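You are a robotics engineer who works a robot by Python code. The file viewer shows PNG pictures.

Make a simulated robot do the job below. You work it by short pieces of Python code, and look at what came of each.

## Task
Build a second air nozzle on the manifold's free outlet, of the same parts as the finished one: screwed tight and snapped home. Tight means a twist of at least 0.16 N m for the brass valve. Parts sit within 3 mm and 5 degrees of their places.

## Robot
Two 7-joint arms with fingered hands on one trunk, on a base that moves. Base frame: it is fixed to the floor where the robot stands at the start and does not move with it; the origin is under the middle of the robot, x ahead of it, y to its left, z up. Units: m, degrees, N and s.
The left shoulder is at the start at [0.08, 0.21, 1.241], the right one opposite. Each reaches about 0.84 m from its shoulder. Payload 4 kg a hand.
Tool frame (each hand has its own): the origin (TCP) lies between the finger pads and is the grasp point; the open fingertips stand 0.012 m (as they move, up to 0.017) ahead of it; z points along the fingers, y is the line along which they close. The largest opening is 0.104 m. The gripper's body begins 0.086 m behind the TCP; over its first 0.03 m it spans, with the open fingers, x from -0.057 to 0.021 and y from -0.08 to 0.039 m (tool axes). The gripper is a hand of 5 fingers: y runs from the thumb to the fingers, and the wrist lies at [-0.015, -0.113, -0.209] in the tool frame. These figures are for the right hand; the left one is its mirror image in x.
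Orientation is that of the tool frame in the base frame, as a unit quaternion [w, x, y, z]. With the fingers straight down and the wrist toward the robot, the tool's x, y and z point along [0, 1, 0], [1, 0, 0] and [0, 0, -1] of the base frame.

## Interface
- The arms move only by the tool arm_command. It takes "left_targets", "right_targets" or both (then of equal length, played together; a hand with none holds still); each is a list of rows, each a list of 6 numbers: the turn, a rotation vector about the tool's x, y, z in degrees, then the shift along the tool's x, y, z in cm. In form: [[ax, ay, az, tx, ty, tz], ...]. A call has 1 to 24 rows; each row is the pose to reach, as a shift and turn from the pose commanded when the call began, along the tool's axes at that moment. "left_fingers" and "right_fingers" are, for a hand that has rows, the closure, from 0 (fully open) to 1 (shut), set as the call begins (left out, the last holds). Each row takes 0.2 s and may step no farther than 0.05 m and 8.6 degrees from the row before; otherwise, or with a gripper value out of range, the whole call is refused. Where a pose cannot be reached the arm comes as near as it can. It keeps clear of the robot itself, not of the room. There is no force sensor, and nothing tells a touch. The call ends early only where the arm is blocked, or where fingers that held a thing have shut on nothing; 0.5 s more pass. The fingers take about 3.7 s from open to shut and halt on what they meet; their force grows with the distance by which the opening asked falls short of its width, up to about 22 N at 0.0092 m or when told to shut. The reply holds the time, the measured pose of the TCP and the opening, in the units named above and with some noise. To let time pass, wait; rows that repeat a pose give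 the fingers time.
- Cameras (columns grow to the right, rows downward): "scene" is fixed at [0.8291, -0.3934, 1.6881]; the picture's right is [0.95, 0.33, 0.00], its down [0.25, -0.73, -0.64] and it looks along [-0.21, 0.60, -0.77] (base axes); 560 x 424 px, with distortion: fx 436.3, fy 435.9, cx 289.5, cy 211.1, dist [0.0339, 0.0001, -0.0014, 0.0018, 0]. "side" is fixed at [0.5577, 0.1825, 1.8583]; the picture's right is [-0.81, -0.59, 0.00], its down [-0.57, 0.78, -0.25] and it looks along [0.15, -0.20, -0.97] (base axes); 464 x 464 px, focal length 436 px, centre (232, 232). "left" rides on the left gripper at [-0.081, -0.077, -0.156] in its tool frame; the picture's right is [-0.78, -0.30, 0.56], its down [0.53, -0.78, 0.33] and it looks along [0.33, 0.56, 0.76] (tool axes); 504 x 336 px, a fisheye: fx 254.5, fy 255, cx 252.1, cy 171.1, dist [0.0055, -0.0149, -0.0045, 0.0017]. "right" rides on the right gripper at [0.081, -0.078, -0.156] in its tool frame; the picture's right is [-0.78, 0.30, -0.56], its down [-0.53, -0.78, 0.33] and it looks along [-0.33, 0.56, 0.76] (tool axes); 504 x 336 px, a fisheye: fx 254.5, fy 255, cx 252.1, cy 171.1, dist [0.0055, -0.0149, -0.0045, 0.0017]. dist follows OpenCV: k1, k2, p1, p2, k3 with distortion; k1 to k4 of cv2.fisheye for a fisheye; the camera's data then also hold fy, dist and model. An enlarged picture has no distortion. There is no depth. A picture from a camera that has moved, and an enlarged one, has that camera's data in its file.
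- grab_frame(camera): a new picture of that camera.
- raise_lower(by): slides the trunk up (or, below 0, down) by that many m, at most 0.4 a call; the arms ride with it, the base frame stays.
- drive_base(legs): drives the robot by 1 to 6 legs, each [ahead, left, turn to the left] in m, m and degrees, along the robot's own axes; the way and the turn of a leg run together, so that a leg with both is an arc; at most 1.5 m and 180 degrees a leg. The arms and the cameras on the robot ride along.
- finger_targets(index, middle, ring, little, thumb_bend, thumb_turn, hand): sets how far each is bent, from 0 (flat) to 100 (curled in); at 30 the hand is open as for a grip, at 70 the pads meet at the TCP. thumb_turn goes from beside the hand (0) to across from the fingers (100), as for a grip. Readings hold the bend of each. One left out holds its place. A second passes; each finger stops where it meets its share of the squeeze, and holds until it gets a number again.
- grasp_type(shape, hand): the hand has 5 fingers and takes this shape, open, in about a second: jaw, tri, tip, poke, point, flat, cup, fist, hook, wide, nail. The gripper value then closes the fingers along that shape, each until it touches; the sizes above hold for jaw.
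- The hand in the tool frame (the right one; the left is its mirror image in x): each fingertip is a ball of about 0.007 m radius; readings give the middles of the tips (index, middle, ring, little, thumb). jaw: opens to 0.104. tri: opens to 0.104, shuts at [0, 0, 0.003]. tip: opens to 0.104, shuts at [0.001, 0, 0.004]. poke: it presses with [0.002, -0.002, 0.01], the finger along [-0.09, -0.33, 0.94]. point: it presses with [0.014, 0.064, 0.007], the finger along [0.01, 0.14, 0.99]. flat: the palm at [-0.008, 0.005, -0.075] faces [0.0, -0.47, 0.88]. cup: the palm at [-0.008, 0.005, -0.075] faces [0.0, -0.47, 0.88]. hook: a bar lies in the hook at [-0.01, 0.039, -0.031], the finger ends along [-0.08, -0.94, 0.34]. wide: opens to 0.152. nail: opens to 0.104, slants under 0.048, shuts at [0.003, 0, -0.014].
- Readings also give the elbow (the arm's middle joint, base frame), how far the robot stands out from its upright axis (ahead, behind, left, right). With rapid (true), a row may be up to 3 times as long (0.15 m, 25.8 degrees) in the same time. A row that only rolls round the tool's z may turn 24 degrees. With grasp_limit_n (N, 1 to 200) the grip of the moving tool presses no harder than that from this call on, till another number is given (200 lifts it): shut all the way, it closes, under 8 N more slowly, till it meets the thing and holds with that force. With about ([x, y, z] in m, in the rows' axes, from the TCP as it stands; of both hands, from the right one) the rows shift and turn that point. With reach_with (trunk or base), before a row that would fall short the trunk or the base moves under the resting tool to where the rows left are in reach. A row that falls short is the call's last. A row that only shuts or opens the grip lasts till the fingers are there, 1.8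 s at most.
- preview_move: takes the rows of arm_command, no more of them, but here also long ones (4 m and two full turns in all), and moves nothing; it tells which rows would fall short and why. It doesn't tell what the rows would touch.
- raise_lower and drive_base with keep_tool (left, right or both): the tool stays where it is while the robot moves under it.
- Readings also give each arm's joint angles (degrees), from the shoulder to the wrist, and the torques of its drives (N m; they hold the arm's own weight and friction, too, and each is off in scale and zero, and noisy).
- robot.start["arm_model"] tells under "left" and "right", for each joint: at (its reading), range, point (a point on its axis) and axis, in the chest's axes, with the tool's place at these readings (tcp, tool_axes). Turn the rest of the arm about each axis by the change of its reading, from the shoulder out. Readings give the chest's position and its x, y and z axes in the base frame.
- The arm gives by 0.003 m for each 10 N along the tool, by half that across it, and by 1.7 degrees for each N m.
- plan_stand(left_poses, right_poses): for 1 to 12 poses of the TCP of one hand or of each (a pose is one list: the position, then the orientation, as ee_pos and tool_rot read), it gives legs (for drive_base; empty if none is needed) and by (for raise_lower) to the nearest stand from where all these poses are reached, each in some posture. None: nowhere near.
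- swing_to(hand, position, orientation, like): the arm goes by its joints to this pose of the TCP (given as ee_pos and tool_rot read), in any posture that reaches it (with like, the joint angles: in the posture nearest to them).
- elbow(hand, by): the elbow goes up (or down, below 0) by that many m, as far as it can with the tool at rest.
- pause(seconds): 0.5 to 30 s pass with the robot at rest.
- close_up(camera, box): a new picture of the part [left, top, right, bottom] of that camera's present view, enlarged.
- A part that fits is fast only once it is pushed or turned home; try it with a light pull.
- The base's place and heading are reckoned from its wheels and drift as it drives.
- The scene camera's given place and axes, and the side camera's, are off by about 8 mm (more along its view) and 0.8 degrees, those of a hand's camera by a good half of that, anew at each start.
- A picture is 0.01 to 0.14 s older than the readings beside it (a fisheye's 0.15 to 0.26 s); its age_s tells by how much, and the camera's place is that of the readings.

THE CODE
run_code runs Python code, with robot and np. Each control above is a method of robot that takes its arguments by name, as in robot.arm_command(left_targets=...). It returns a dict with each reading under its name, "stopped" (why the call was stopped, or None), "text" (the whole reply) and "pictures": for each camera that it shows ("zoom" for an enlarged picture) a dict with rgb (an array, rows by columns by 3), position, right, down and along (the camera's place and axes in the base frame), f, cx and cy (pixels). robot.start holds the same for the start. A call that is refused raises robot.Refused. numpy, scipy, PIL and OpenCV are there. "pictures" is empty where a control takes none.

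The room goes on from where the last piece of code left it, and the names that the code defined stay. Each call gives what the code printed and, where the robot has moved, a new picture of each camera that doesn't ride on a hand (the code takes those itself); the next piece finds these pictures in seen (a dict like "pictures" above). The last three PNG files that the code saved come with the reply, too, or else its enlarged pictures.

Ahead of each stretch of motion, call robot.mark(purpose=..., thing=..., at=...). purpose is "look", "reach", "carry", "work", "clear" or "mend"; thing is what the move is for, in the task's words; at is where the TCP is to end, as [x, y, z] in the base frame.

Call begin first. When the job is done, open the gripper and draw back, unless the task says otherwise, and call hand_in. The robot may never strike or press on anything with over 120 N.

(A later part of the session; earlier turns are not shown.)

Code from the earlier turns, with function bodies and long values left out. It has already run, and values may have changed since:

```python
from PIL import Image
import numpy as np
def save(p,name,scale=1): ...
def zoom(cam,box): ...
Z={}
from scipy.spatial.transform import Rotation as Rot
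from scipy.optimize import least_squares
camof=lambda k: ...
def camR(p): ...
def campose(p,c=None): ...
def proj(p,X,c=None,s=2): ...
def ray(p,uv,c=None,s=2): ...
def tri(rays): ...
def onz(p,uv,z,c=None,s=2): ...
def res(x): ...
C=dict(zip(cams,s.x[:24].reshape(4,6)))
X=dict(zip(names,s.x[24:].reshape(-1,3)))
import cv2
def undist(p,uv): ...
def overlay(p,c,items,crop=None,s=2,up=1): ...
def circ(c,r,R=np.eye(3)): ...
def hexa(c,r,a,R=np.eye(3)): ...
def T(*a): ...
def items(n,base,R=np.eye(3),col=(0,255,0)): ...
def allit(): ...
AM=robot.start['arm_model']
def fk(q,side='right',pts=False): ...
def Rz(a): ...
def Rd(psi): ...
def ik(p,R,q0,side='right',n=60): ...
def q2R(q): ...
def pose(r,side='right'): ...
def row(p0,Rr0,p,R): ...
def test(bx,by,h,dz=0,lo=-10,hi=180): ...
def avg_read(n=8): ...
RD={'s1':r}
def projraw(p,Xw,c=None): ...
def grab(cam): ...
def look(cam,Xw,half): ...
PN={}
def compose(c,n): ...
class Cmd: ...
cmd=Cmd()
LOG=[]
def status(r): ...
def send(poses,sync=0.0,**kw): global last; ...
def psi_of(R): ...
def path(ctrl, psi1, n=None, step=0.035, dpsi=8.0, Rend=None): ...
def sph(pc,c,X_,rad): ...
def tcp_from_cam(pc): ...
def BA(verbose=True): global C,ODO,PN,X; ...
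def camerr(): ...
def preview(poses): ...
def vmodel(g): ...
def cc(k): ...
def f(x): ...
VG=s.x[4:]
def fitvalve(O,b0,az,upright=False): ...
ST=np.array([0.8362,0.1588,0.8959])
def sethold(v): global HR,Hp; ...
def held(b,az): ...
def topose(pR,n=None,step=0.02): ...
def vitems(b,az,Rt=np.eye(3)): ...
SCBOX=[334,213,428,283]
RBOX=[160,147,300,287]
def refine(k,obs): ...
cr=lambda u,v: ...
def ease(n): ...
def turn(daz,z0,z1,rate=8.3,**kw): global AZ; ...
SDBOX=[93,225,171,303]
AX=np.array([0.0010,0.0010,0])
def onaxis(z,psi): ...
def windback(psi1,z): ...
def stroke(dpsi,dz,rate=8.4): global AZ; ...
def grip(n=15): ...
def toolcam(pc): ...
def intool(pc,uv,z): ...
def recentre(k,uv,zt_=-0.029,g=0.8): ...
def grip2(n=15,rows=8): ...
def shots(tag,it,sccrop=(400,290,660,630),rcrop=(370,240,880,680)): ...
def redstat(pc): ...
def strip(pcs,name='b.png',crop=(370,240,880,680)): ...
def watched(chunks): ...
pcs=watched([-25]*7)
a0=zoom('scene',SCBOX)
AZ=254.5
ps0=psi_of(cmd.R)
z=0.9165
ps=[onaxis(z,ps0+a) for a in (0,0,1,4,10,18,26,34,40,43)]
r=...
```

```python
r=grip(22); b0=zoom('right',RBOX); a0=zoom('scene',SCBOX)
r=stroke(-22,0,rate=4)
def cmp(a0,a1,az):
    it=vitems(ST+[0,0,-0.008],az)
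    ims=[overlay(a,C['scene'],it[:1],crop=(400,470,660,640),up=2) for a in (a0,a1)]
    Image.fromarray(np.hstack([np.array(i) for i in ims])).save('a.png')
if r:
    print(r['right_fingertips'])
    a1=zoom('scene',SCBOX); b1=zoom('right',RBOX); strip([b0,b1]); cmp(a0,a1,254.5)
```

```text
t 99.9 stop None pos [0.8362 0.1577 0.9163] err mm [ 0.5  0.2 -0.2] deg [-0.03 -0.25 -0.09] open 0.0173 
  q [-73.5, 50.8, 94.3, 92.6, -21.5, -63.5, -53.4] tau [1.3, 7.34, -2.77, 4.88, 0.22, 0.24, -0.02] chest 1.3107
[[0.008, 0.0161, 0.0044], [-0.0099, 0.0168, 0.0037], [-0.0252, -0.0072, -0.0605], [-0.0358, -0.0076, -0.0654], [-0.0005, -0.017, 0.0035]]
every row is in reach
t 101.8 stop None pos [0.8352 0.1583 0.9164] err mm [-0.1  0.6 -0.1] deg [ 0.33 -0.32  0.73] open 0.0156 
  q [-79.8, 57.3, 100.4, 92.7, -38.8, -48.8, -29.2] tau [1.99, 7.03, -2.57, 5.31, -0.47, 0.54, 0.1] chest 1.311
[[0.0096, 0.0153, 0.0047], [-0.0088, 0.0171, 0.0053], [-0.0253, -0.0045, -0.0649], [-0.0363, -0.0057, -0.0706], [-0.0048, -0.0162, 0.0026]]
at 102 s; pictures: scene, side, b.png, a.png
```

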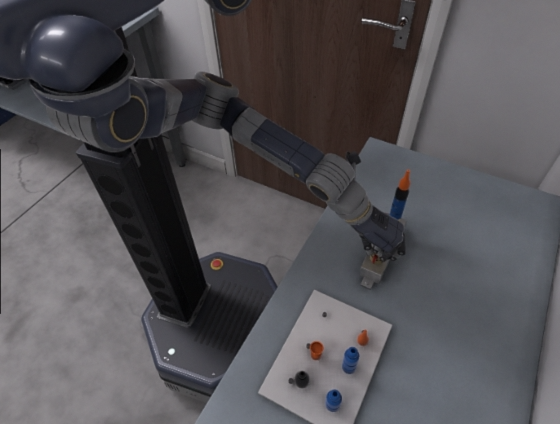

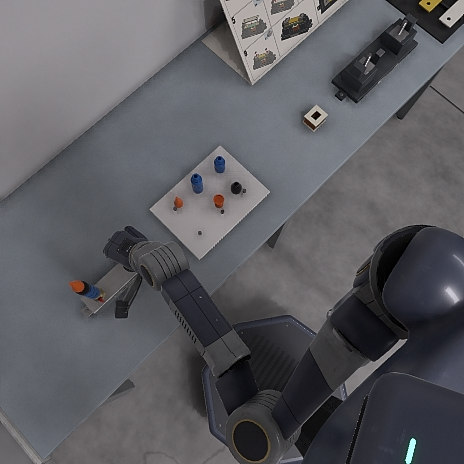

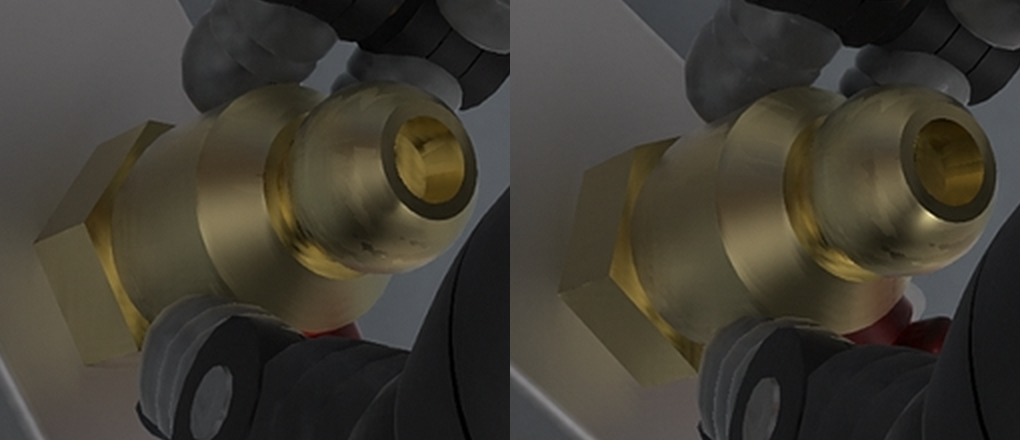

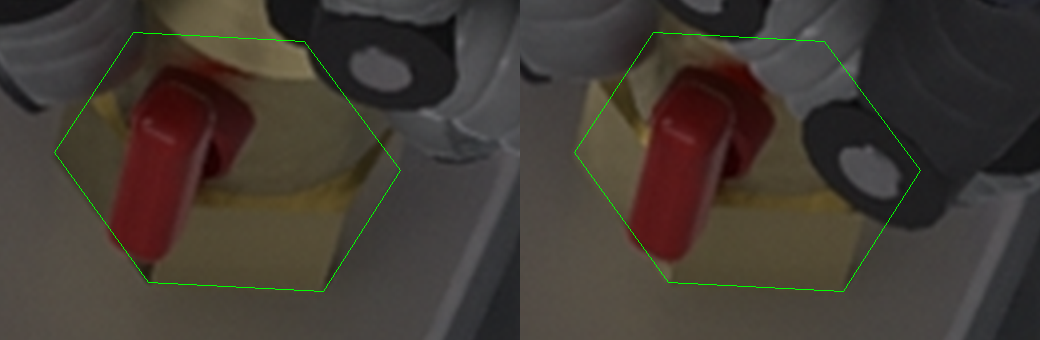

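```python
def frames(q):
    m=AM['right']; R=np.eye(3); t=np.zeros(3); P=[];A=[];Rs=[]
    for i in range(7):
        p=np.array(m['point'][i]); a=np.array(m['axis'][i]); a=a/np.linalg.norm(a)
        P.append(R@p+t);A.append(R@a)
        Ri=cv2.Rodrigues(a*np.radians(q[i]-m['at'][i]))[0]
        t=R@(p-Ri@p)+t; R=R@Ri; Rs.append(R)
    return np.array(P),np.array(A),Rs,R@np.array(m['tcp'])+t,R@np.array(m['tool_axes']).T
def greg(q):
    P,A,Rs,t,Rt=frames(q); cols=[]
    pts=[(2,P[3]),(4,P[5]),(5,P[6]),(6,t+Rt@[-.015,-.02,-.08]),(6,t+Rt@[.081,-.078,-.156]),(6,t)]
    for k,c in pts: cols.append([np.dot(A[j],np.cross(c-P[j],[0,0,9.81])) if j<=k else 0 for j in range(7)])
    return np.hstack([np.array(cols).T,np.eye(7)])
free=[robot.start,RD['s1']]+[l[2] for i,l in enumerate(LOG) if l[2]['right_opening']>0.03 or i in(3,4)]
SG=np.array([.35,.45,.3,.3,.1,.1,.03])
def fitg():
    global gp
    Am=np.vstack([greg(f['right_joint angles'])/SG[:,None] for f in free]); b=np.concatenate([np.array(f['right_joint torques'])/SG for f in free])
    gp=np.linalg.lstsq(Am,b,rcond=None)[0]; print(len(free),gp,((Am@gp-b).reshape(-1,7)*SG).std(0))
fitg()
def wrench(r,sm=0.12):
    q=r['right_joint angles']; P,A,Rs,t,Rt=frames(q); d=np.array(r['right_joint torques'])-greg(q)@gp
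    J=np.hstack([np.cross(A,t-P),A])/SG[:,None]; pr=np.diag([1/50]*3+[1/sm,1/sm,1/2])
    H=J.T@J+pr@pr; w=np.linalg.solve(H,J.T@(d/SG)); return w,np.sqrt(np.diag(np.linalg.inv(H)))
for cp,cR,l in LOG[5:]:
    w,sd=wrench(l); print(l['t'],round(psi_of(cR)),l['right_opening'],w[:3].round(1),w[3:].round(2),sd[[2,5]].round(2),'dz',np.degrees(Rot.from_matrix(pose(l)[1]@cR.T).as_rotvec())[2].round(2))
```

```text
12 [   2.8062   59.668  -109.0836   54.6323    0.6439   -4.027     1.0789   -2.2054    0.5911    0.6838   -0.0882   -0.0748    0.0132] [0.2768 0.1535 0.134  0.1551 0.0623 0.0643 0.0332]
20.1 163 0.0201 [ 1.1  0.4 -1.7] [-0.    0.02 -0.06] [0.73 0.06] dz 0.13
20.8 163 0.0209 [ 1.1  0.3 -8. ] [-0.03  0.02 -0.06] [0.73 0.07] dz 0.13
23.4 73 0.0209 [-0.6  0.  -5.4] [-0.02 -0.04 -0.13] [0.89 0.08] dz 0.59
26.2 -12 0.021 [ 2.1  0.4 -7. ] [-0.04  0.01 -0.1 ] [1.4  0.08] dz 0.03
30.6 165 0.0683 [ 0.  -0.1 -0.2] [ 0.02  0.01 -0.07] [0.74 0.06] dz 0.21
33.3 165 0.0177 [ 2.3 -0.8  0.6] [-0.01 -0.01  0.06] [0.74 0.06] dz 0.14
38.4 -12 0.0175 [-0.3 -0.2 -1. ] [-0.05 -0.    0.03] [1.41 0.08] dz 0.07
42.7 165 0.0698 [ 0.1 -0.5  0.5] [-0.   -0.    0.07] [0.74 0.06] dz 0.14
44.7 165 0.0193 [ 1.8 -0.3 -0.2] [-0.02  0.02 -0.  ] [0.74 0.06] dz -0.02
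49.9 -12 0.016 [-5.   0.9  0.9] [-0.04 -0.03 -0.04] [1.4  0.08] dz -0.18
54.3 167 0.0685 [ 0.4 -0.3 -0.1] [-0.02  0.01 -0.  ] [0.73 0.06] dz 0.25
56.8 167 0.0166 [ 2.8 -1.3  0.3] [ 0.02  0.02 -0.04] [0.73 0.06] dz 0.09
59.1 92 0.0165 [-4.  -2.4 -0.5] [-0.03 -0.01 -0.07] [0.84 0.07] dz 0.29
60.9 40 0.0167 [-8.5 -1.1  2.3] [-0.09 -0.01 -0.15] [1.02 0.08] dz 0.1
62.9 -12 0.0156 [-6.3  1.4  0.6] [-0.01  0.01 -0.06] [1.4  0.08] dz -0.34
67.2 167 0.0685 [ 0.1  0.1 -0. ] [ 0.02 -0.   -0.05] [0.73 0.06] dz 0.18
71.1 167 0.0184 [ 2.1 -0.1 -0.1] [ 0.    0.   -0.02] [0.73 0.06] dz -0.07
72.9 117 0.0176 [-0.9 -2.4  0.8] [-0.04  0.02 -0.01] [0.78 0.07] dz 0.07
74.6 72 0.0176 [-4.5 -2.4  1.3] [-0.   -0.02 -0.08] [0.89 0.07] dz 0.28
76.1 30 0.0176 [-6.1 -0.2  2.4] [-0.09 -0.03 -0.06] [1.06 0.08] dz -0.16
77.8 -12 0.0172 [-3.4  0.4 -0.1] [-0.02  0.01 -0.09] [1.4  0.08] dz -0.18
82.1 167 0.0676 [ 0.2  0.3 -0. ] [-0.01 -0.   -0.06] [0.73 0.06] dz 0.18
84.9 167 0.0207 [-1.6 -0.7  0.6] [-0.   -0.01  0.05] [0.73 0.06] dz -0.07
86.1 142 0.0193 [-1.4  0.4 -0. ] [-0.04  0.02 -0.1 ] [0.75 0.07] dz -0.15
87.2 117 0.019 [-2.8  1.2 -0. ] [ 0.02 -0.03 -0.12] [0.78 0.07] dz 0.07
88.3 92 0.0177 [-2.5  0.6  0.7] [-0.03 -0.03 -0.12] [0.83 0.07] dz 0.29
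89.4 67 0.0177 [-5.2  0.3  1.5] [ 0.01 -0.01 -0.08] [0.9  0.07] dz 0.27
90.5 42 0.0177 [-4.3  1.4  0.7] [-0.06 -0.03 -0.11] [0.99 0.08] dz -0.16
91.5 17 0.0181 [-4.4  1.2  1.3] [-0.05 -0.03 -0.07] [1.12 0.08] dz -0.17
92.8 -8 0.0182 [-3.2 -0.   1.1] [ 0.01 -0.03 -0.11] [1.33 0.08] dz 0.3
95.0 -18 0.0179 [-0.5  1.2  0.3] [-0.03  0.01 -0.27] [1.   0.08] dz 0.34
98.2 25 0.0394 [ 0.2  0.5 -0.8] [-0.06 -0.01 -0.06] [0.94 0.08] dz 0.0
99.9 25 0.0173 [-1.7 -1.3  0.1] [ 0.04 -0.02  0.01] [0.94 0.08] dz -0.09
101.8 3 0.0156 [-2.7 -2.9 -0. ] [-0.02 -0.01 -0.28] [0.99 0.08] dz 0.73
at 102 s; pictures: none, as the robot has not moved
```

```python
r=stroke(-12,0,rate=4)
if r:
    print(r['right_fingertips'],wrench(r)[0].round(2))
    a2=zoom('scene',SCBOX); b2=zoom('right',RBOX); strip([b1,b2]); cmp(a1,a2,254.5)
```

```text
every row is in reach
t 103.0 stop None pos [0.8356 0.1579 0.9165] err mm [ 0.5 -0.1  0. ] deg [ 0.3  -0.35  0.97] open 0.0148 
  q [-80.9, 61.8, 103.0, 90.7, -53.4, -42.0, -11.7] tau [1.54, 8.43, -2.8, 5.07, -0.5, 0.22, 0.19] chest 1.311
[[0.0096, 0.0153, 0.0047], [-0.0078, 0.0164, 0.0046], [-0.0253, -0.0045, -0.0649], [-0.0363, -0.0057, -0.0706], [-0.0042, -0.0175, 0.0027]] [-4.73 -2.08  1.66 -0.02 -0.   -0.39]
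at 103 s; pictures: scene, side, b.png, a.png
```

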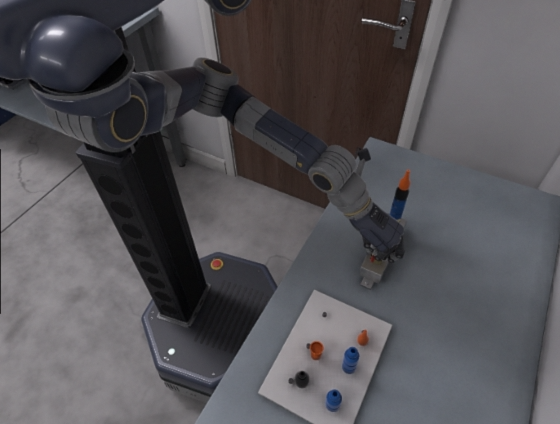

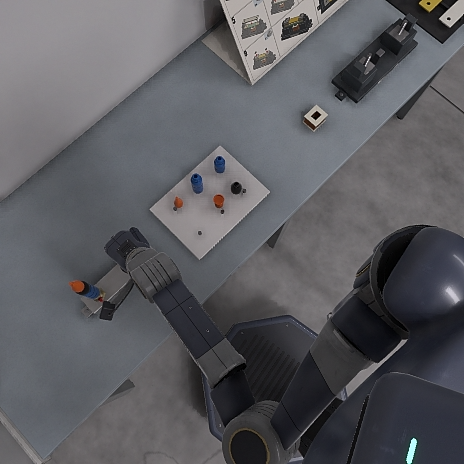

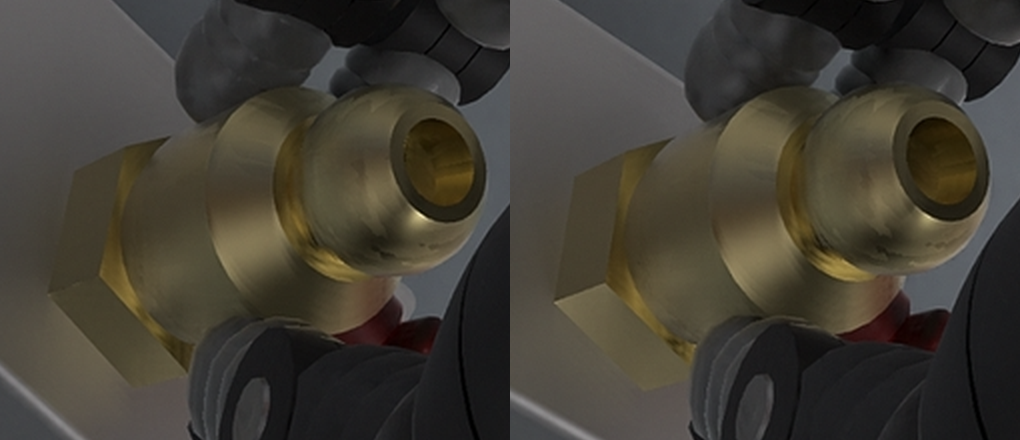

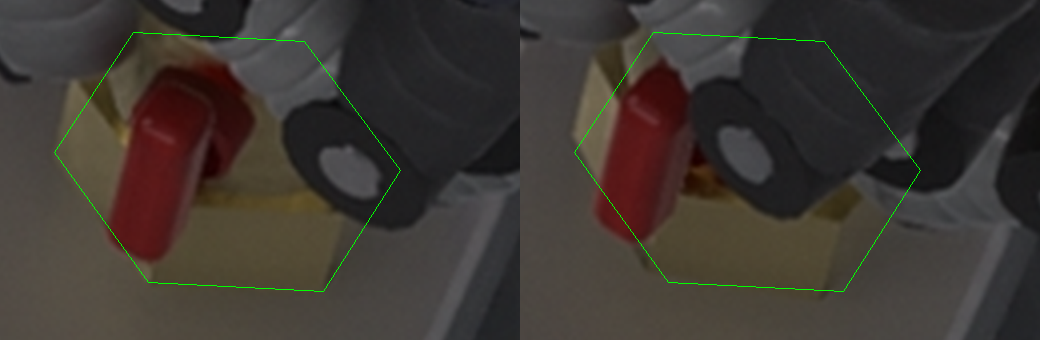

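```python
r=stroke(-5,0,rate=3)
if r:
    print(r['right_fingertips'],wrench(r)[0].round(2))
    a3=zoom('scene',SCBOX); cmp(a2,a3,240)
```

```text
every row is in reach
t 104.1 stop None pos [0.8357 0.158  0.9165] err mm [ 0.7 -0.1  0. ] deg [-0.11 -0.23  0.93] open 0.0149 
  q [-80.7, 64.3, 104.2, 89.3, -62.0, -39.6, -2.6] tau [1.75, 9.09, -3.31, 4.21, -0.39, 0.52, 0.37] chest 1.3108
[[0.011, 0.0142, 0.0045], [-0.0078, 0.0164, 0.0046], [-0.0253, -0.0045, -0.0649], [-0.0363, -0.0057, -0.0706], [-0.0053, -0.0177, 0.0027]] [-1.9  -1.05  0.32 -0.08  0.01 -0.58]
at 104 s; pictures: scene, side, a.png
```

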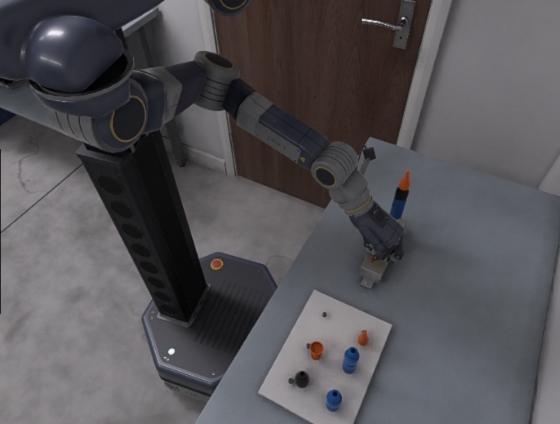

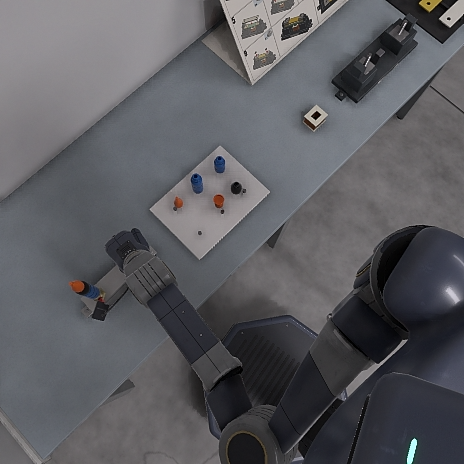

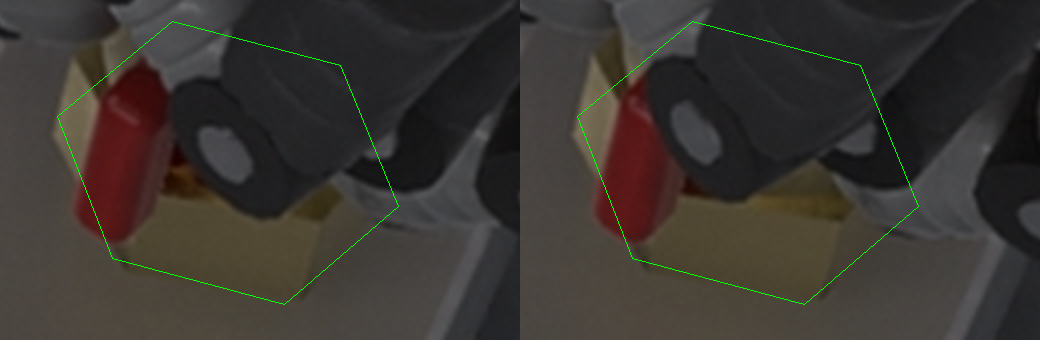

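```python
def at(xy,z,psi): return np.array([xy[0],xy[1],z])-Rd(psi)@AX
robot.mark(purpose='clear',thing='brass valve',at=[float(cmd.p[0]),float(cmd.p[1]),0.98])
r=send([(cmd.p,cmd.R)],right_fingers=0.56)
tgt=at(X['hose'],0.910,10)
ps=path([cmd.p+[0,0,0.03],cmd.p+[0,0,0.078],tgt+[0,0,0.085],tgt+[0,0,0.03],tgt],10,step=0.028)
if r['right_opening']>0.04 and preview(ps):
    robot.mark(purpose='reach',thing='blue three-link hose',at=[float(a) for a in tgt])
    r=send(ps); p,R=camerr()
    Z['r_20']=zoom('right',RBOX)
    overlay(toolcam(Z['r_20']),C['right'],[(circ(AX+[0,0,-0.028],0.0044),(0,255,0)),(circ(AX+[0,0,0.0515],0.0125),(0,255,0))]).save('a.png')
    Z['sc_20']=zoom('scene',SCBOX); Z['sd_20']=zoom('side',SDBOX); it=vitems(ST+[0,0,-0.008],244)
    ims=[overlay(Z['sc_20'],C['scene'],it,crop=(400,290,660,630),up=2),overlay(Z['sd_20'],C['side'],it,crop=(310,280,610,620),up=2)]
    Image.fromarray(np.hstack([np.array(i) for i in ims])).save('b.png')
```

```text
t 105.6 stop None pos [0.8355 0.1566 0.9163] err mm [ 0.5 -1.5 -0.2] deg [ 0.16 -0.02 -0.06] open 0.0454 
  q [-80.8, 64.6, 104.3, 89.2, -63.4, -39.6, -0.9] tau [1.05, 9.23, -4.03, 3.33, -0.07, 0.77, 0.03] chest 1.3105
every row is in reach
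t 109.2 stop None pos [ 0.8319 -0.0818  0.9079] err mm [-0.1 -1.4 -2.1] deg [ 0.34 -0.13  0.14] open 0.0457 
  q [-38.5, 51.9, 99.4, 94.9, -14.7, -75.4, -77.3] tau [0.59, 8.05, -2.98, 4.24, 0.74, 0.21, 0.06] chest 1.3102
  cam tcp [ 0.8316 -0.0806  0.9091] err mm [-0.4 -0.2 -0.9] deg [ 0.28 -0.01  0.21]
at 109 s; pictures: scene, side, a.png, b.png
```

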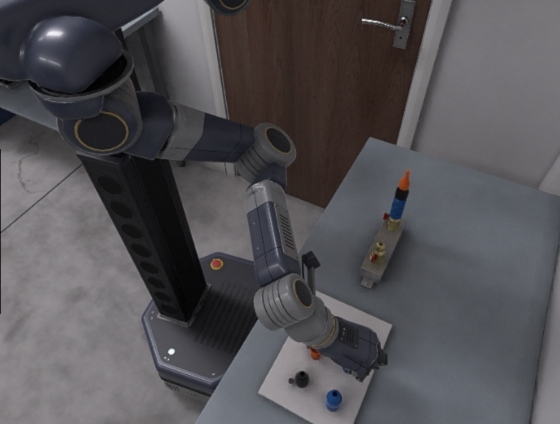

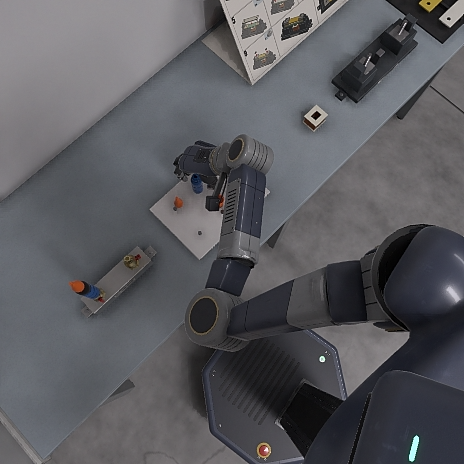

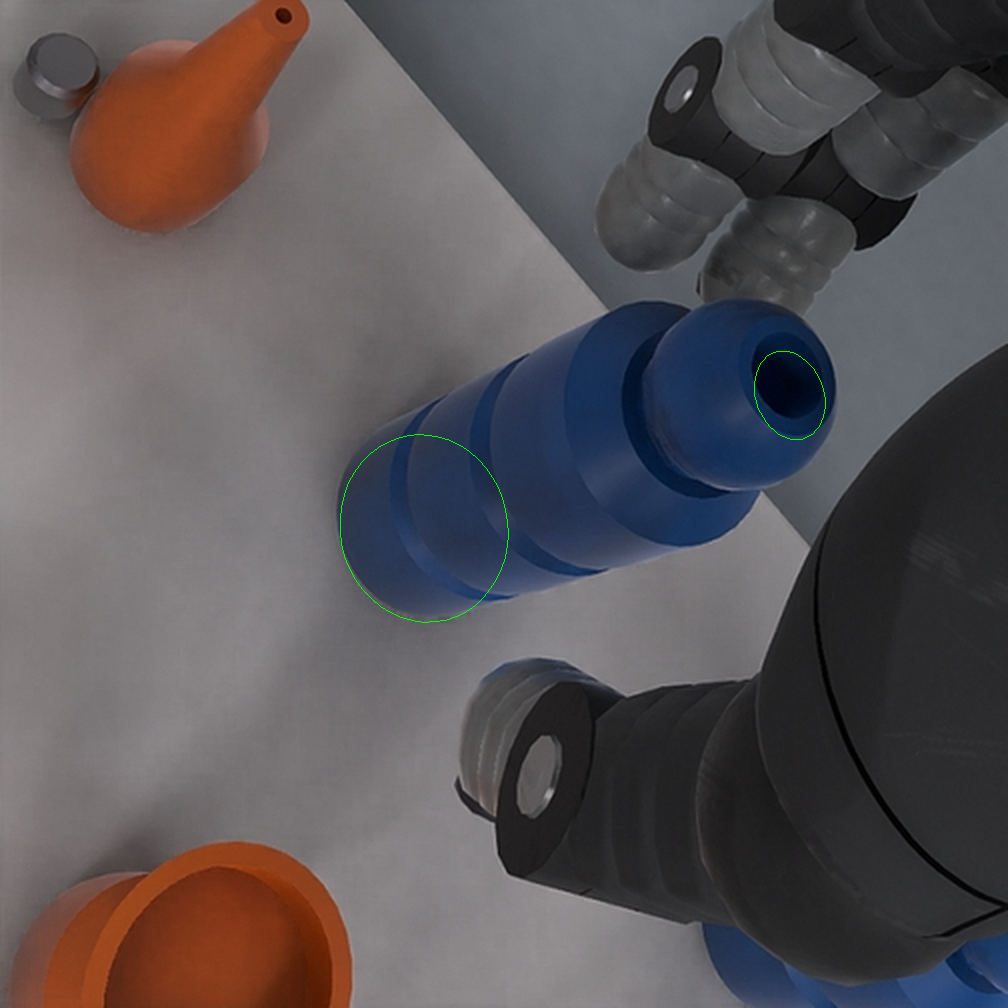

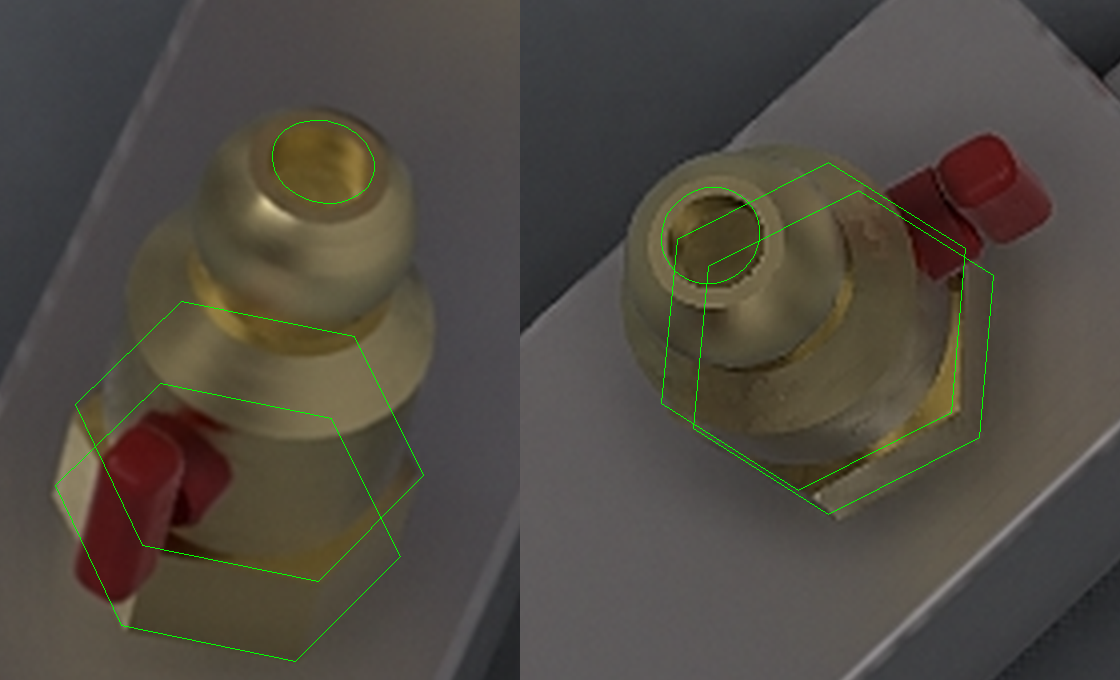

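```python
it=intool(Z['r_20'],(788,376),-0.029); print(it)
d=(it-AX)*[1,1,0]
tgt=cmd.p+cmd.R@d*0.9+[0,0,0.0007]
r=send([(tgt,cmd.R)]*6,right_fingers=1.0,grasp_limit_n=22); print(r['right_fingertips'],wrench(r)[0].round(2)); p,R=camerr()
Z['r_21']=zoom('right',RBOX)
overlay(toolcam(Z['r_21']),C['right'],[(circ(AX+[0,0,-0.028],0.0044),(0,255,0)),(circ(AX+[0,0,0.0515],0.0125),(0,255,0))],crop=(300,200,900,720)).save('a.png')
```

```text
[ 0.0025  0.0021 -0.029 ]
t 110.9 stop None pos [ 0.8319 -0.0802  0.9088] err mm [-0.8 -1.3 -1.9] deg [ 0.34 -0.13  0.07] open 0.0181 
  q [-38.9, 51.9, 99.5, 95.2, -14.7, -75.4, -77.1] tau [0.98, 7.99, -3.07, 4.15, 0.74, 0.15, 0.01] chest 1.3101
[[0.0087, 0.0169, 0.0041], [-0.0103, 0.0158, 0.0042], [-0.0253, -0.0075, -0.0604], [-0.0362, -0.0069, -0.0658], [0.0004, -0.016, 0.0022]] [ 0.35 -0.05 -0.46  0.   -0.02  0.  ]
  cam tcp [ 0.8313 -0.0795  0.9098] err mm [-1.4 -0.6 -0.9] deg [ 0.31 -0.12  0.14]
at 111 s; pictures: scene, side, a.png
```

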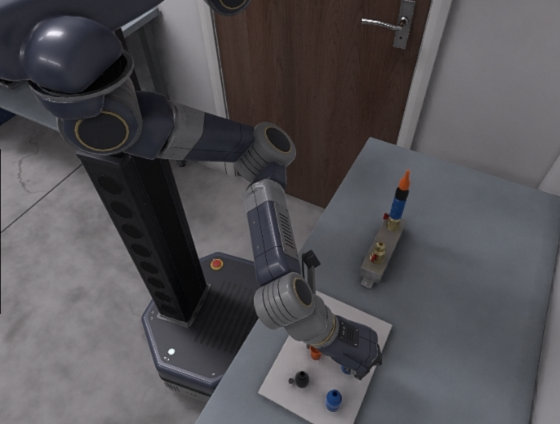

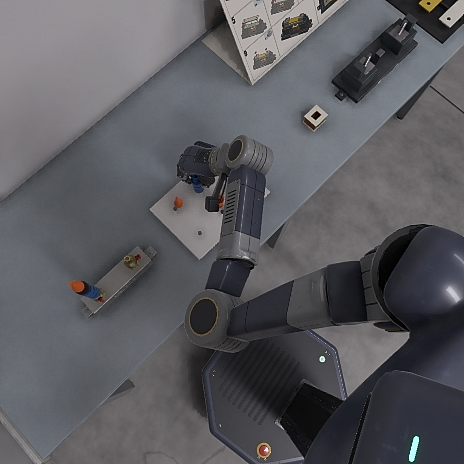

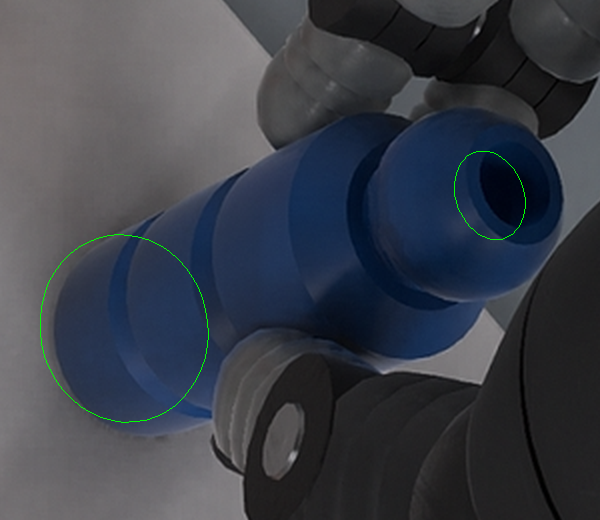

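```python
cmd.p=cmd.p+[-0.0006,-0.0004,-0.0007]
VT=np.array([0.8360,0.1586,0.9443])
tgt=np.array([VT[0],VT[1],1.011])-Rd(25)@[-0.0005,0.001,0]
ps=path([cmd.p+[0,0,0.04],cmd.p+[0,0,0.115],tgt+[0,-0.02,0.02],tgt],25,step=0.026)
if preview(ps):
    robot.mark(purpose='carry',thing='blue three-link hose',at=[float(VT[0]),float(VT[1]),0.985])
    r=send(ps); p,R=camerr(); print(r['right_fingertips'],wrench(r)[0].round(2))
def views(tag,c):
    Z['r_'+tag]=zoom('right',RBOX); Z['sc_'+tag]=look('scene',c,47); Z['l_'+tag]=look('left',c,42); Z['sd_'+tag]=look('side',c,39)
def show(tag,c,it,hw=110,hh=150,rcrop=(200,200,900,760)):
    ims=[]
    for k in('sc_','sd_','l_'):
        pc=Z[k+tag]; cor=cc(k+tag) if (k!='l_' or k+tag in PN) else cc('l_1'); u,v=proj(pc,c,cor).astype(int)
        ims.append(np.array(overlay(pc,cor,it,crop=(u-hw,v-hh,u+hw,v+hh),up=2))); print(k,'crop origin',u-hw,v-hh)
    Image.fromarray(np.hstack(ims)).save('b.png')
    overlay(Z['r_'+tag],cc('r_'+tag),it,crop=rcrop).save('a.png')
views('22',VT+[0,0,0.02])
show('22',VT+[0,0,0.03],items('hose',p+R@[-0.0005,0.001,0.0515])+[(circ(VT,0.0044),(255,0,255))])
```

```text
every row is in reach
t 114.5 stop None pos [0.8354 0.1592 1.0099] err mm [ 0.5  0.6 -1.1] deg [ 0.07 -0.32  0.07] open 0.0177 
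  q [-71.2, 62.1, 86.8, 101.0, -33.3, -74.9, -53.9] tau [1.31, 9.34, -3.67, 3.49, 0.62, 0.38, -0.03] chest 1.3105
  cam tcp [0.8347 0.1595 1.0114] err mm [-0.2  0.8  0.4] deg [ 0.13 -0.06  0.08]
[[0.0073, 0.0163, 0.004], [-0.0103, 0.0158, 0.0042], [-0.0252, -0.0041, -0.0664], [-0.0368, -0.0042, -0.0694], [0.0004, -0.016, 0.0022]] [-0.01 -0.31  0.2   0.06 -0.    0.09]
sc_ crop origin 465 234
sd_ crop origin 342 297
l_ crop origin 291 372
at 114 s; pictures: scene, side, b.png, a.png
```

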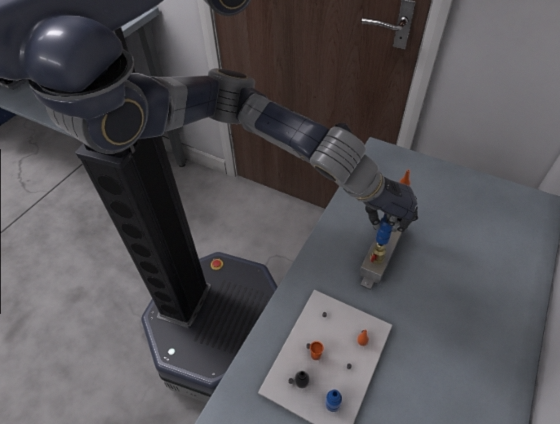

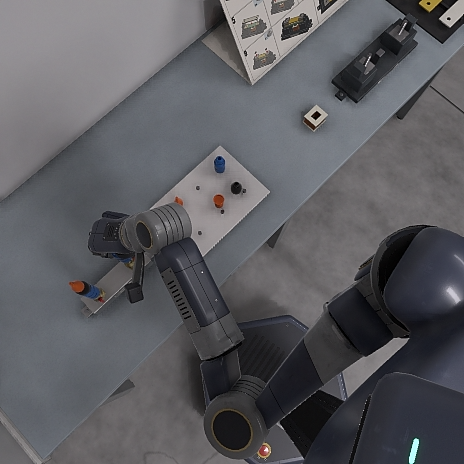

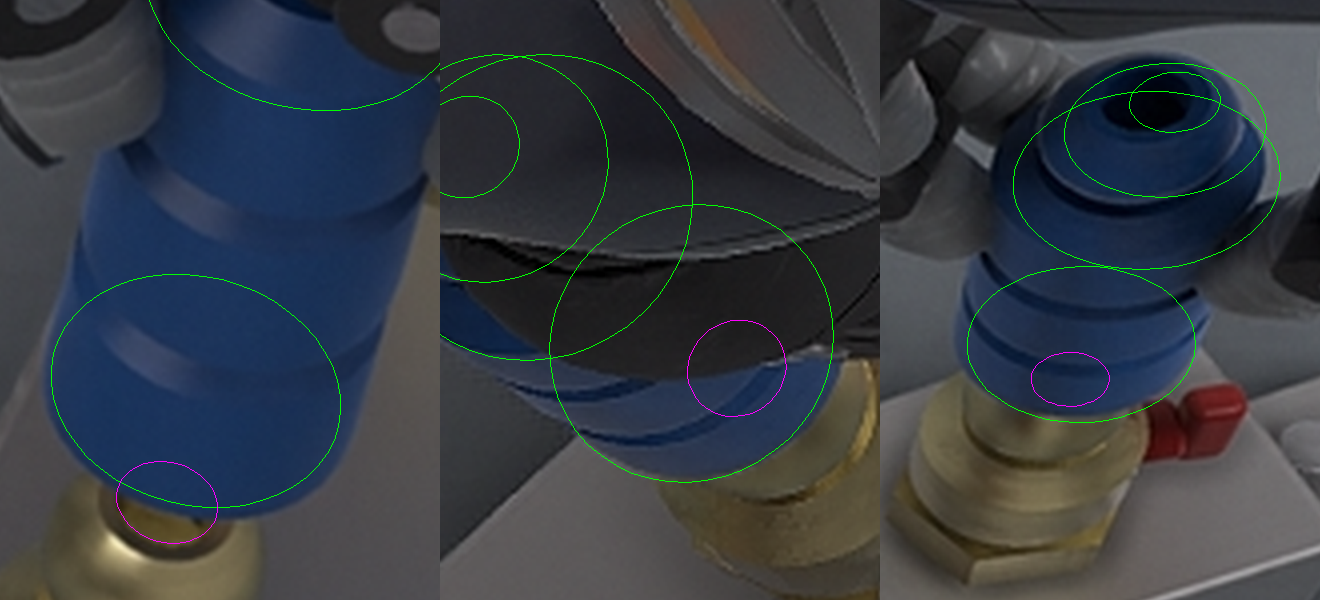

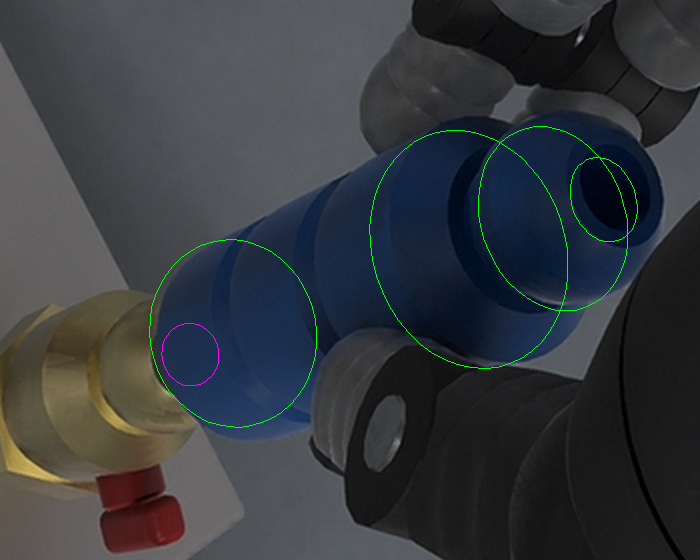

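```python
def mask_of(pc,col):
    a=cv2.resize(cv2.GaussianBlur(pc['rgb'],(3,3),0.6),None,fx=2,fy=2,interpolation=cv2.INTER_CUBIC).astype(float); R_,G_,B_=a[...,0],a[...,1],a[...,2]
    if col=='blue': return (B_-R_)/(B_+R_+8)>0.2
    if col=='orange': return ((R_-B_)/(B_+R_+8)>0.25)&(R_>1.45*G_)&(G_>1.15*B_)
    if col=='black': return a.max(2)<42
def contour(pc,col,near,cor):
    m=mask_of(pc,col).astype(np.uint8); m=cv2.morphologyEx(m,cv2.MORPH_CLOSE,np.ones((5,5)))
    cs,_=cv2.findContours(m,cv2.RETR_EXTERNAL,cv2.CHAIN_APPROX_NONE)
    pts=np.vstack([c.reshape(-1,2) for c in cs if len(c)>60]).astype(float)+0.5
    return pts[::4]
def prof_fn(pts,ball=None):
    h=np.arange(0,max(pts[-1][0],ball[2] if ball else 0)+1e-6,0.00025); r=np.interp(h,*np.array(pts).T,right=0)
    if ball: r=np.maximum(r,np.sqrt(np.maximum(0,ball[1]**2-(h-ball[0])**2)))
    return h,r
PF={'hose':prof_fn([(0,0.0123),(0.006,0.0132),(0.018,0.0132),(0.0205,0.0127),(0.026,0.0132),(0.038,0.0132),(0.0405,0.0127),(0.046,0.0132),(0.0575,0.0132),(0.0625,0.009)],(0.0712,0.0098,0.079))}
def sdist(pc,cor,uv,b,Rv,pf):
    Rc,t=campose(pc,cor); d=np.stack([(uv[:,0]/2-pc['cx'])/pc['f'],(uv[:,1]/2-pc['cy'])/pc['f'],np.ones(len(uv))],1)@Rc.T@Rv; o=Rv.T@(t-b)
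    h,r=pf; s=(h[None]-o[2])/d[:,2:3]
    return (np.hypot(o[0]+s*d[:,0:1],o[1]+s*d[:,1:2])-r[None]).min(1)
def tiltR(x): return Rot.from_rotvec([x[0],x[1],0],degrees=True).as_matrix()
def fitsil(keys,col,name,b0,t0=(0,0),zs=0.001,pts=None,holes={},ts=10):
    pf=PF[name]; P=pts or {k:contour(Z[k],col,b0,cc(k)) for k in keys}; x=np.array([*b0,*t0,0.])
    for gate in((0.003,0.0012,0.0006) if pts is None else (1,)):
        Q={k:P[k][np.abs(sdist(Z[k],cc(k),P[k],x[:3],tiltR(x[3:5]),pf)-x[5])<gate] for k in P}
        def f(x):
            return np.concatenate([(sdist(Z[k],cc(k),Q[k],x[:3],tiltR(x[3:5]),pf)-x[5])/0.0003 for k in Q if len(Q[k])]+[(proj(Z[k],x[:3]+tiltR(x[3:5])@[0,0,pf[0][-1]],cc(k))-uv)/1.5 for k,uv in holes.items()]+[[(x[2]-b0[2])/zs,x[5]/0.0005],x[3:5]/ts])
        s=least_squares(f,x,x_scale=[1e-3]*3+[1,1,1e-3],loss='soft_l1',diff_step=None); x=s.x
    print(name,x[:3],'tilt',x[3:5].round(2),'dr',round(x[5]*1000,2),{k:len(Q[k]) for k in Q},'rms mm',round(0.3*np.sqrt(np.mean(s.fun**2)),2)); return x
fitsil(['sc_b','sd_b','r_tray','l_tray'],'blue','hose',[*X['hose'][:2],0.859])
M=vmodel(VG); VB=np.array([VT[0],VT[1],0.8878]); VAZ=244.5
for n in M: X['V'+n]=VB+Rz(VAZ)@M[n]
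for k in('r_22','l_22'): print(k,{n:proj(Z[k],X['V'+n],cc('l_1') if k[0]=='l' else C['right']).round() for n in('c3b','c4b','c4t','c5b','c5t')})
overlay(Z['r_22'],None,[],crop=(130,450,480,800),up=2).save('a.png')
```

```text
hose [ 0.8326 -0.0778  0.8601] tilt [ 0.49 -0.08] dr -0.4 {'sc_b': 104, 'sd_b': 67, 'r_tray': 76, 'l_tray': 10} rms mm 0.32
r_22 {'c3b': array([227., 514.]), 'c4b': array([158., 578.]), 'c4t': array([185., 566.]), 'c5b': array([177., 674.]), 'c5t': array([205., 666.])}
l_22 {'c3b': array([300., 632.]), 'c4b': array([340., 666.]), 'c4t': array([345., 653.]), 'c5b': array([402., 660.]), 'c5t': array([409., 646.])}
at 114 s; pictures: a.png
```

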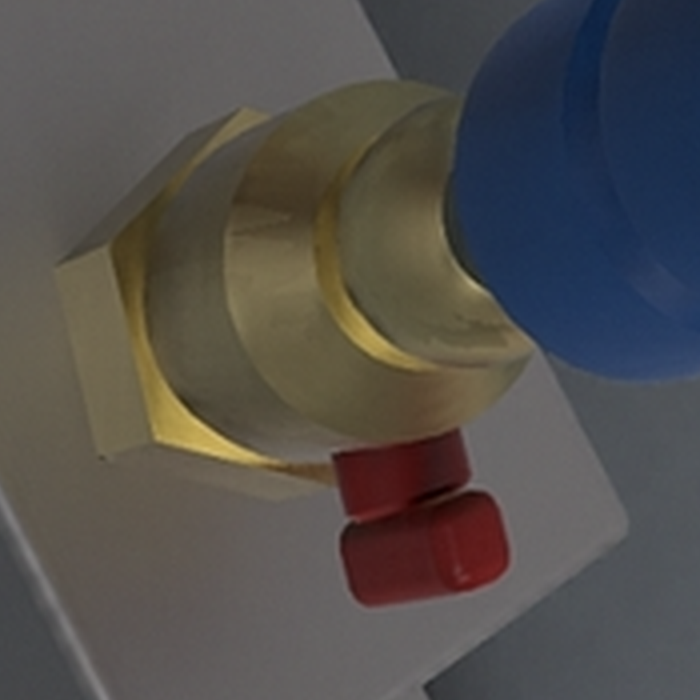

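```python
refine('r_22',dict(Vc4b=(158,583),Vc4t=(185,571),Vc5b=(178.5,678.5),Vc5t=(207,670),Vc3t=(252,503.5)))
refine('l_22',dict(Vc4b=(335,664.5),Vc5b=(398.5,658),Vc3b=(295,632)))
b0=p+R@[-0.0005,0.001,0.0505]
xs=[fitsil(ks,'blue','hose',b0,holes=h) for ks,h in [(['r_22'],{'r_22':(815,393)}),(['sc_22','sd_22'],{}),(['r_22','sc_22','sd_22','l_22'],{'r_22':(815,393),'l_22':(291+268/2,372+101/2)})]]
x=xs[-1]
def pitems(name,x,hs): 
    h,r=PF[name]; Rv=tiltR(x[3:5]); return [(circ(x[:3]+Rv@[0,0,a],np.interp(a,h,r),Rv),(0,255,0)) for a in hs]
show('22',VT+[0,0,0.03],pitems('hose',x,[0,0.0575,0.079]))
```

```text
r_22 [ 0.1 -0.6 -0.2] [0.01 0.02 0.07] [ 0.  -0.4  0.1 -0.2 -1.  -0.2 -1.2  0.1  2.1  0.6]
l_22 [ 0.6 -0.2 -0.4] [ 0.02  0.06 -0.  ] [ 0.2  0.3 -0.5  0.3  0.5 -0.7]
hose [0.8338 0.1593 0.965 ] tilt [-1.5   0.84] dr -0.24 {'r_22': 248} rms mm 0.27
hose [0.8357 0.1579 0.9601] tilt [-1.57  1.32] dr 0.08 {'sc_22': 126, 'sd_22': 65} rms mm 0.27
hose [0.836  0.1582 0.9603] tilt [-1.42  1.33] dr 0.21 {'r_22': 212, 'sc_22': 126, 'sd_22': 45, 'l_22': 63} rms mm 0.3
sc_ crop origin 465 234
sd_ crop origin 342 297
l_ crop origin 286 371
at 114 s; pictures: b.png, a.png
```

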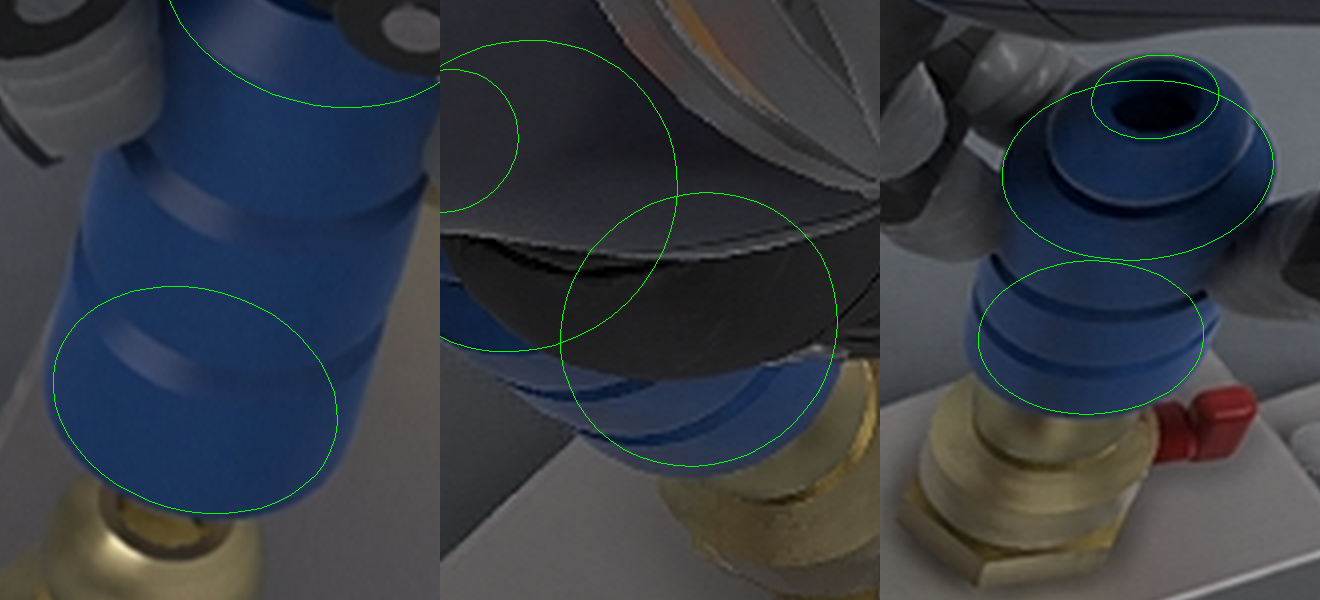

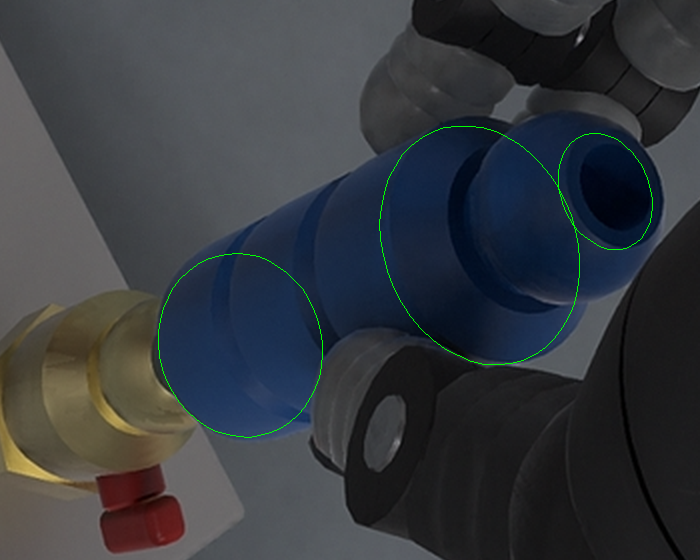

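```python
XH=x.copy()
FB=np.array([0.8519,0.2580,0.8879])
xf=fitsil(['sc_fin','sd_fin','l_man','r_2m'],'blue','hose',FB+[0,0,0.041],zs=0.003,ts=0.1)
it=[(circ(FB+[0,0,h],rr),(0,255,0)) for h,rr in[(0.041,0.0125),(0.1045,0.0125),(0.1355,0.0099),(0.182,0.0027)]]
ims=[overlay(Z['sc_fin'],cc('sc_fin'),it,crop=(360,20,720,790)),overlay(Z['r_2m'],cc('r_2m'),it,crop=(130,0,560,770))]
Image.fromarray(np.hstack([np.array(i) for i in ims])).save('a.png')
```

```text
hose [0.8518 0.2577 0.9287] tilt [-0.02  0.27] dr 0.11 {'sc_fin': 137, 'sd_fin': 93, 'l_man': 4, 'r_2m': 119} rms mm 0.23
at 114 s; pictures: a.png
```

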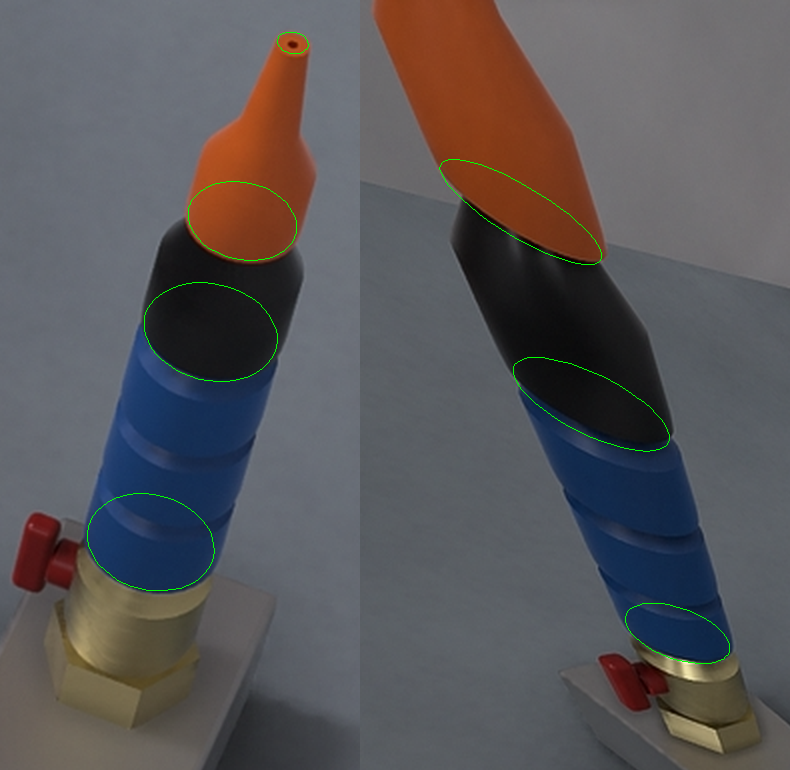

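```python
sethold([*XH[:3],-1.45,1.2,0])
def hz(z): return held([VT[0],VT[1],z],0)
r=send(topose(hz(0.947),n=3)+[hz(z) for z in (0.943,0.940,0.9375,0.935)]); print(r['right_fingertips'],wrench(r)[0].round(2)); p,R=camerr()
views('23',VT+[0,0,0.02])
x=fitsil(['sc_23','sd_23'],'blue','hose',[VT[0],VT[1],0.935+p[2]-cmd.p[2]],zs=0.003)
show('23',VT+[0,0,0.005],pitems('hose',np.array([VT[0],VT[1],0.9287,0,0]),[0,0.079]))
import os; os.remove('a.png')
```

```text
t 116.3 stop None pos [0.8328 0.1573 0.9865] err mm [-1.  -0.4  0.9] deg [0.19 0.15 0.17] open 0.0177 
  q [-72.3, 59.5, 91.0, 100.6, -27.8, -72.1, -55.9] tau [1.66, 8.36, -3.63, 3.15, 0.72, 0.51, 0.02] chest 1.3107
[[0.0073, 0.0163, 0.004], [-0.0103, 0.0158, 0.0042], [-0.0252, -0.0041, -0.0664], [-0.0368, -0.0042, -0.0694], [0.0004, -0.016, 0.0022]] [ 1.9   0.24 -1.79  0.06  0.03  0.04]
  cam tcp [0.832  0.1601 0.9874] err mm [-1.8  2.3  1.7] deg [0.18 0.26 0.15]
hose [0.8346 0.1581 0.9364] tilt [-0.12  0.5 ] dr 0.08 {'sc_23': 116, 'sd_23': 65} rms mm 0.27
sc_ crop origin 443 318
sd_ crop origin 374 325
l_ crop origin 278 405
at 116 s; pictures: scene, side, b.png
```

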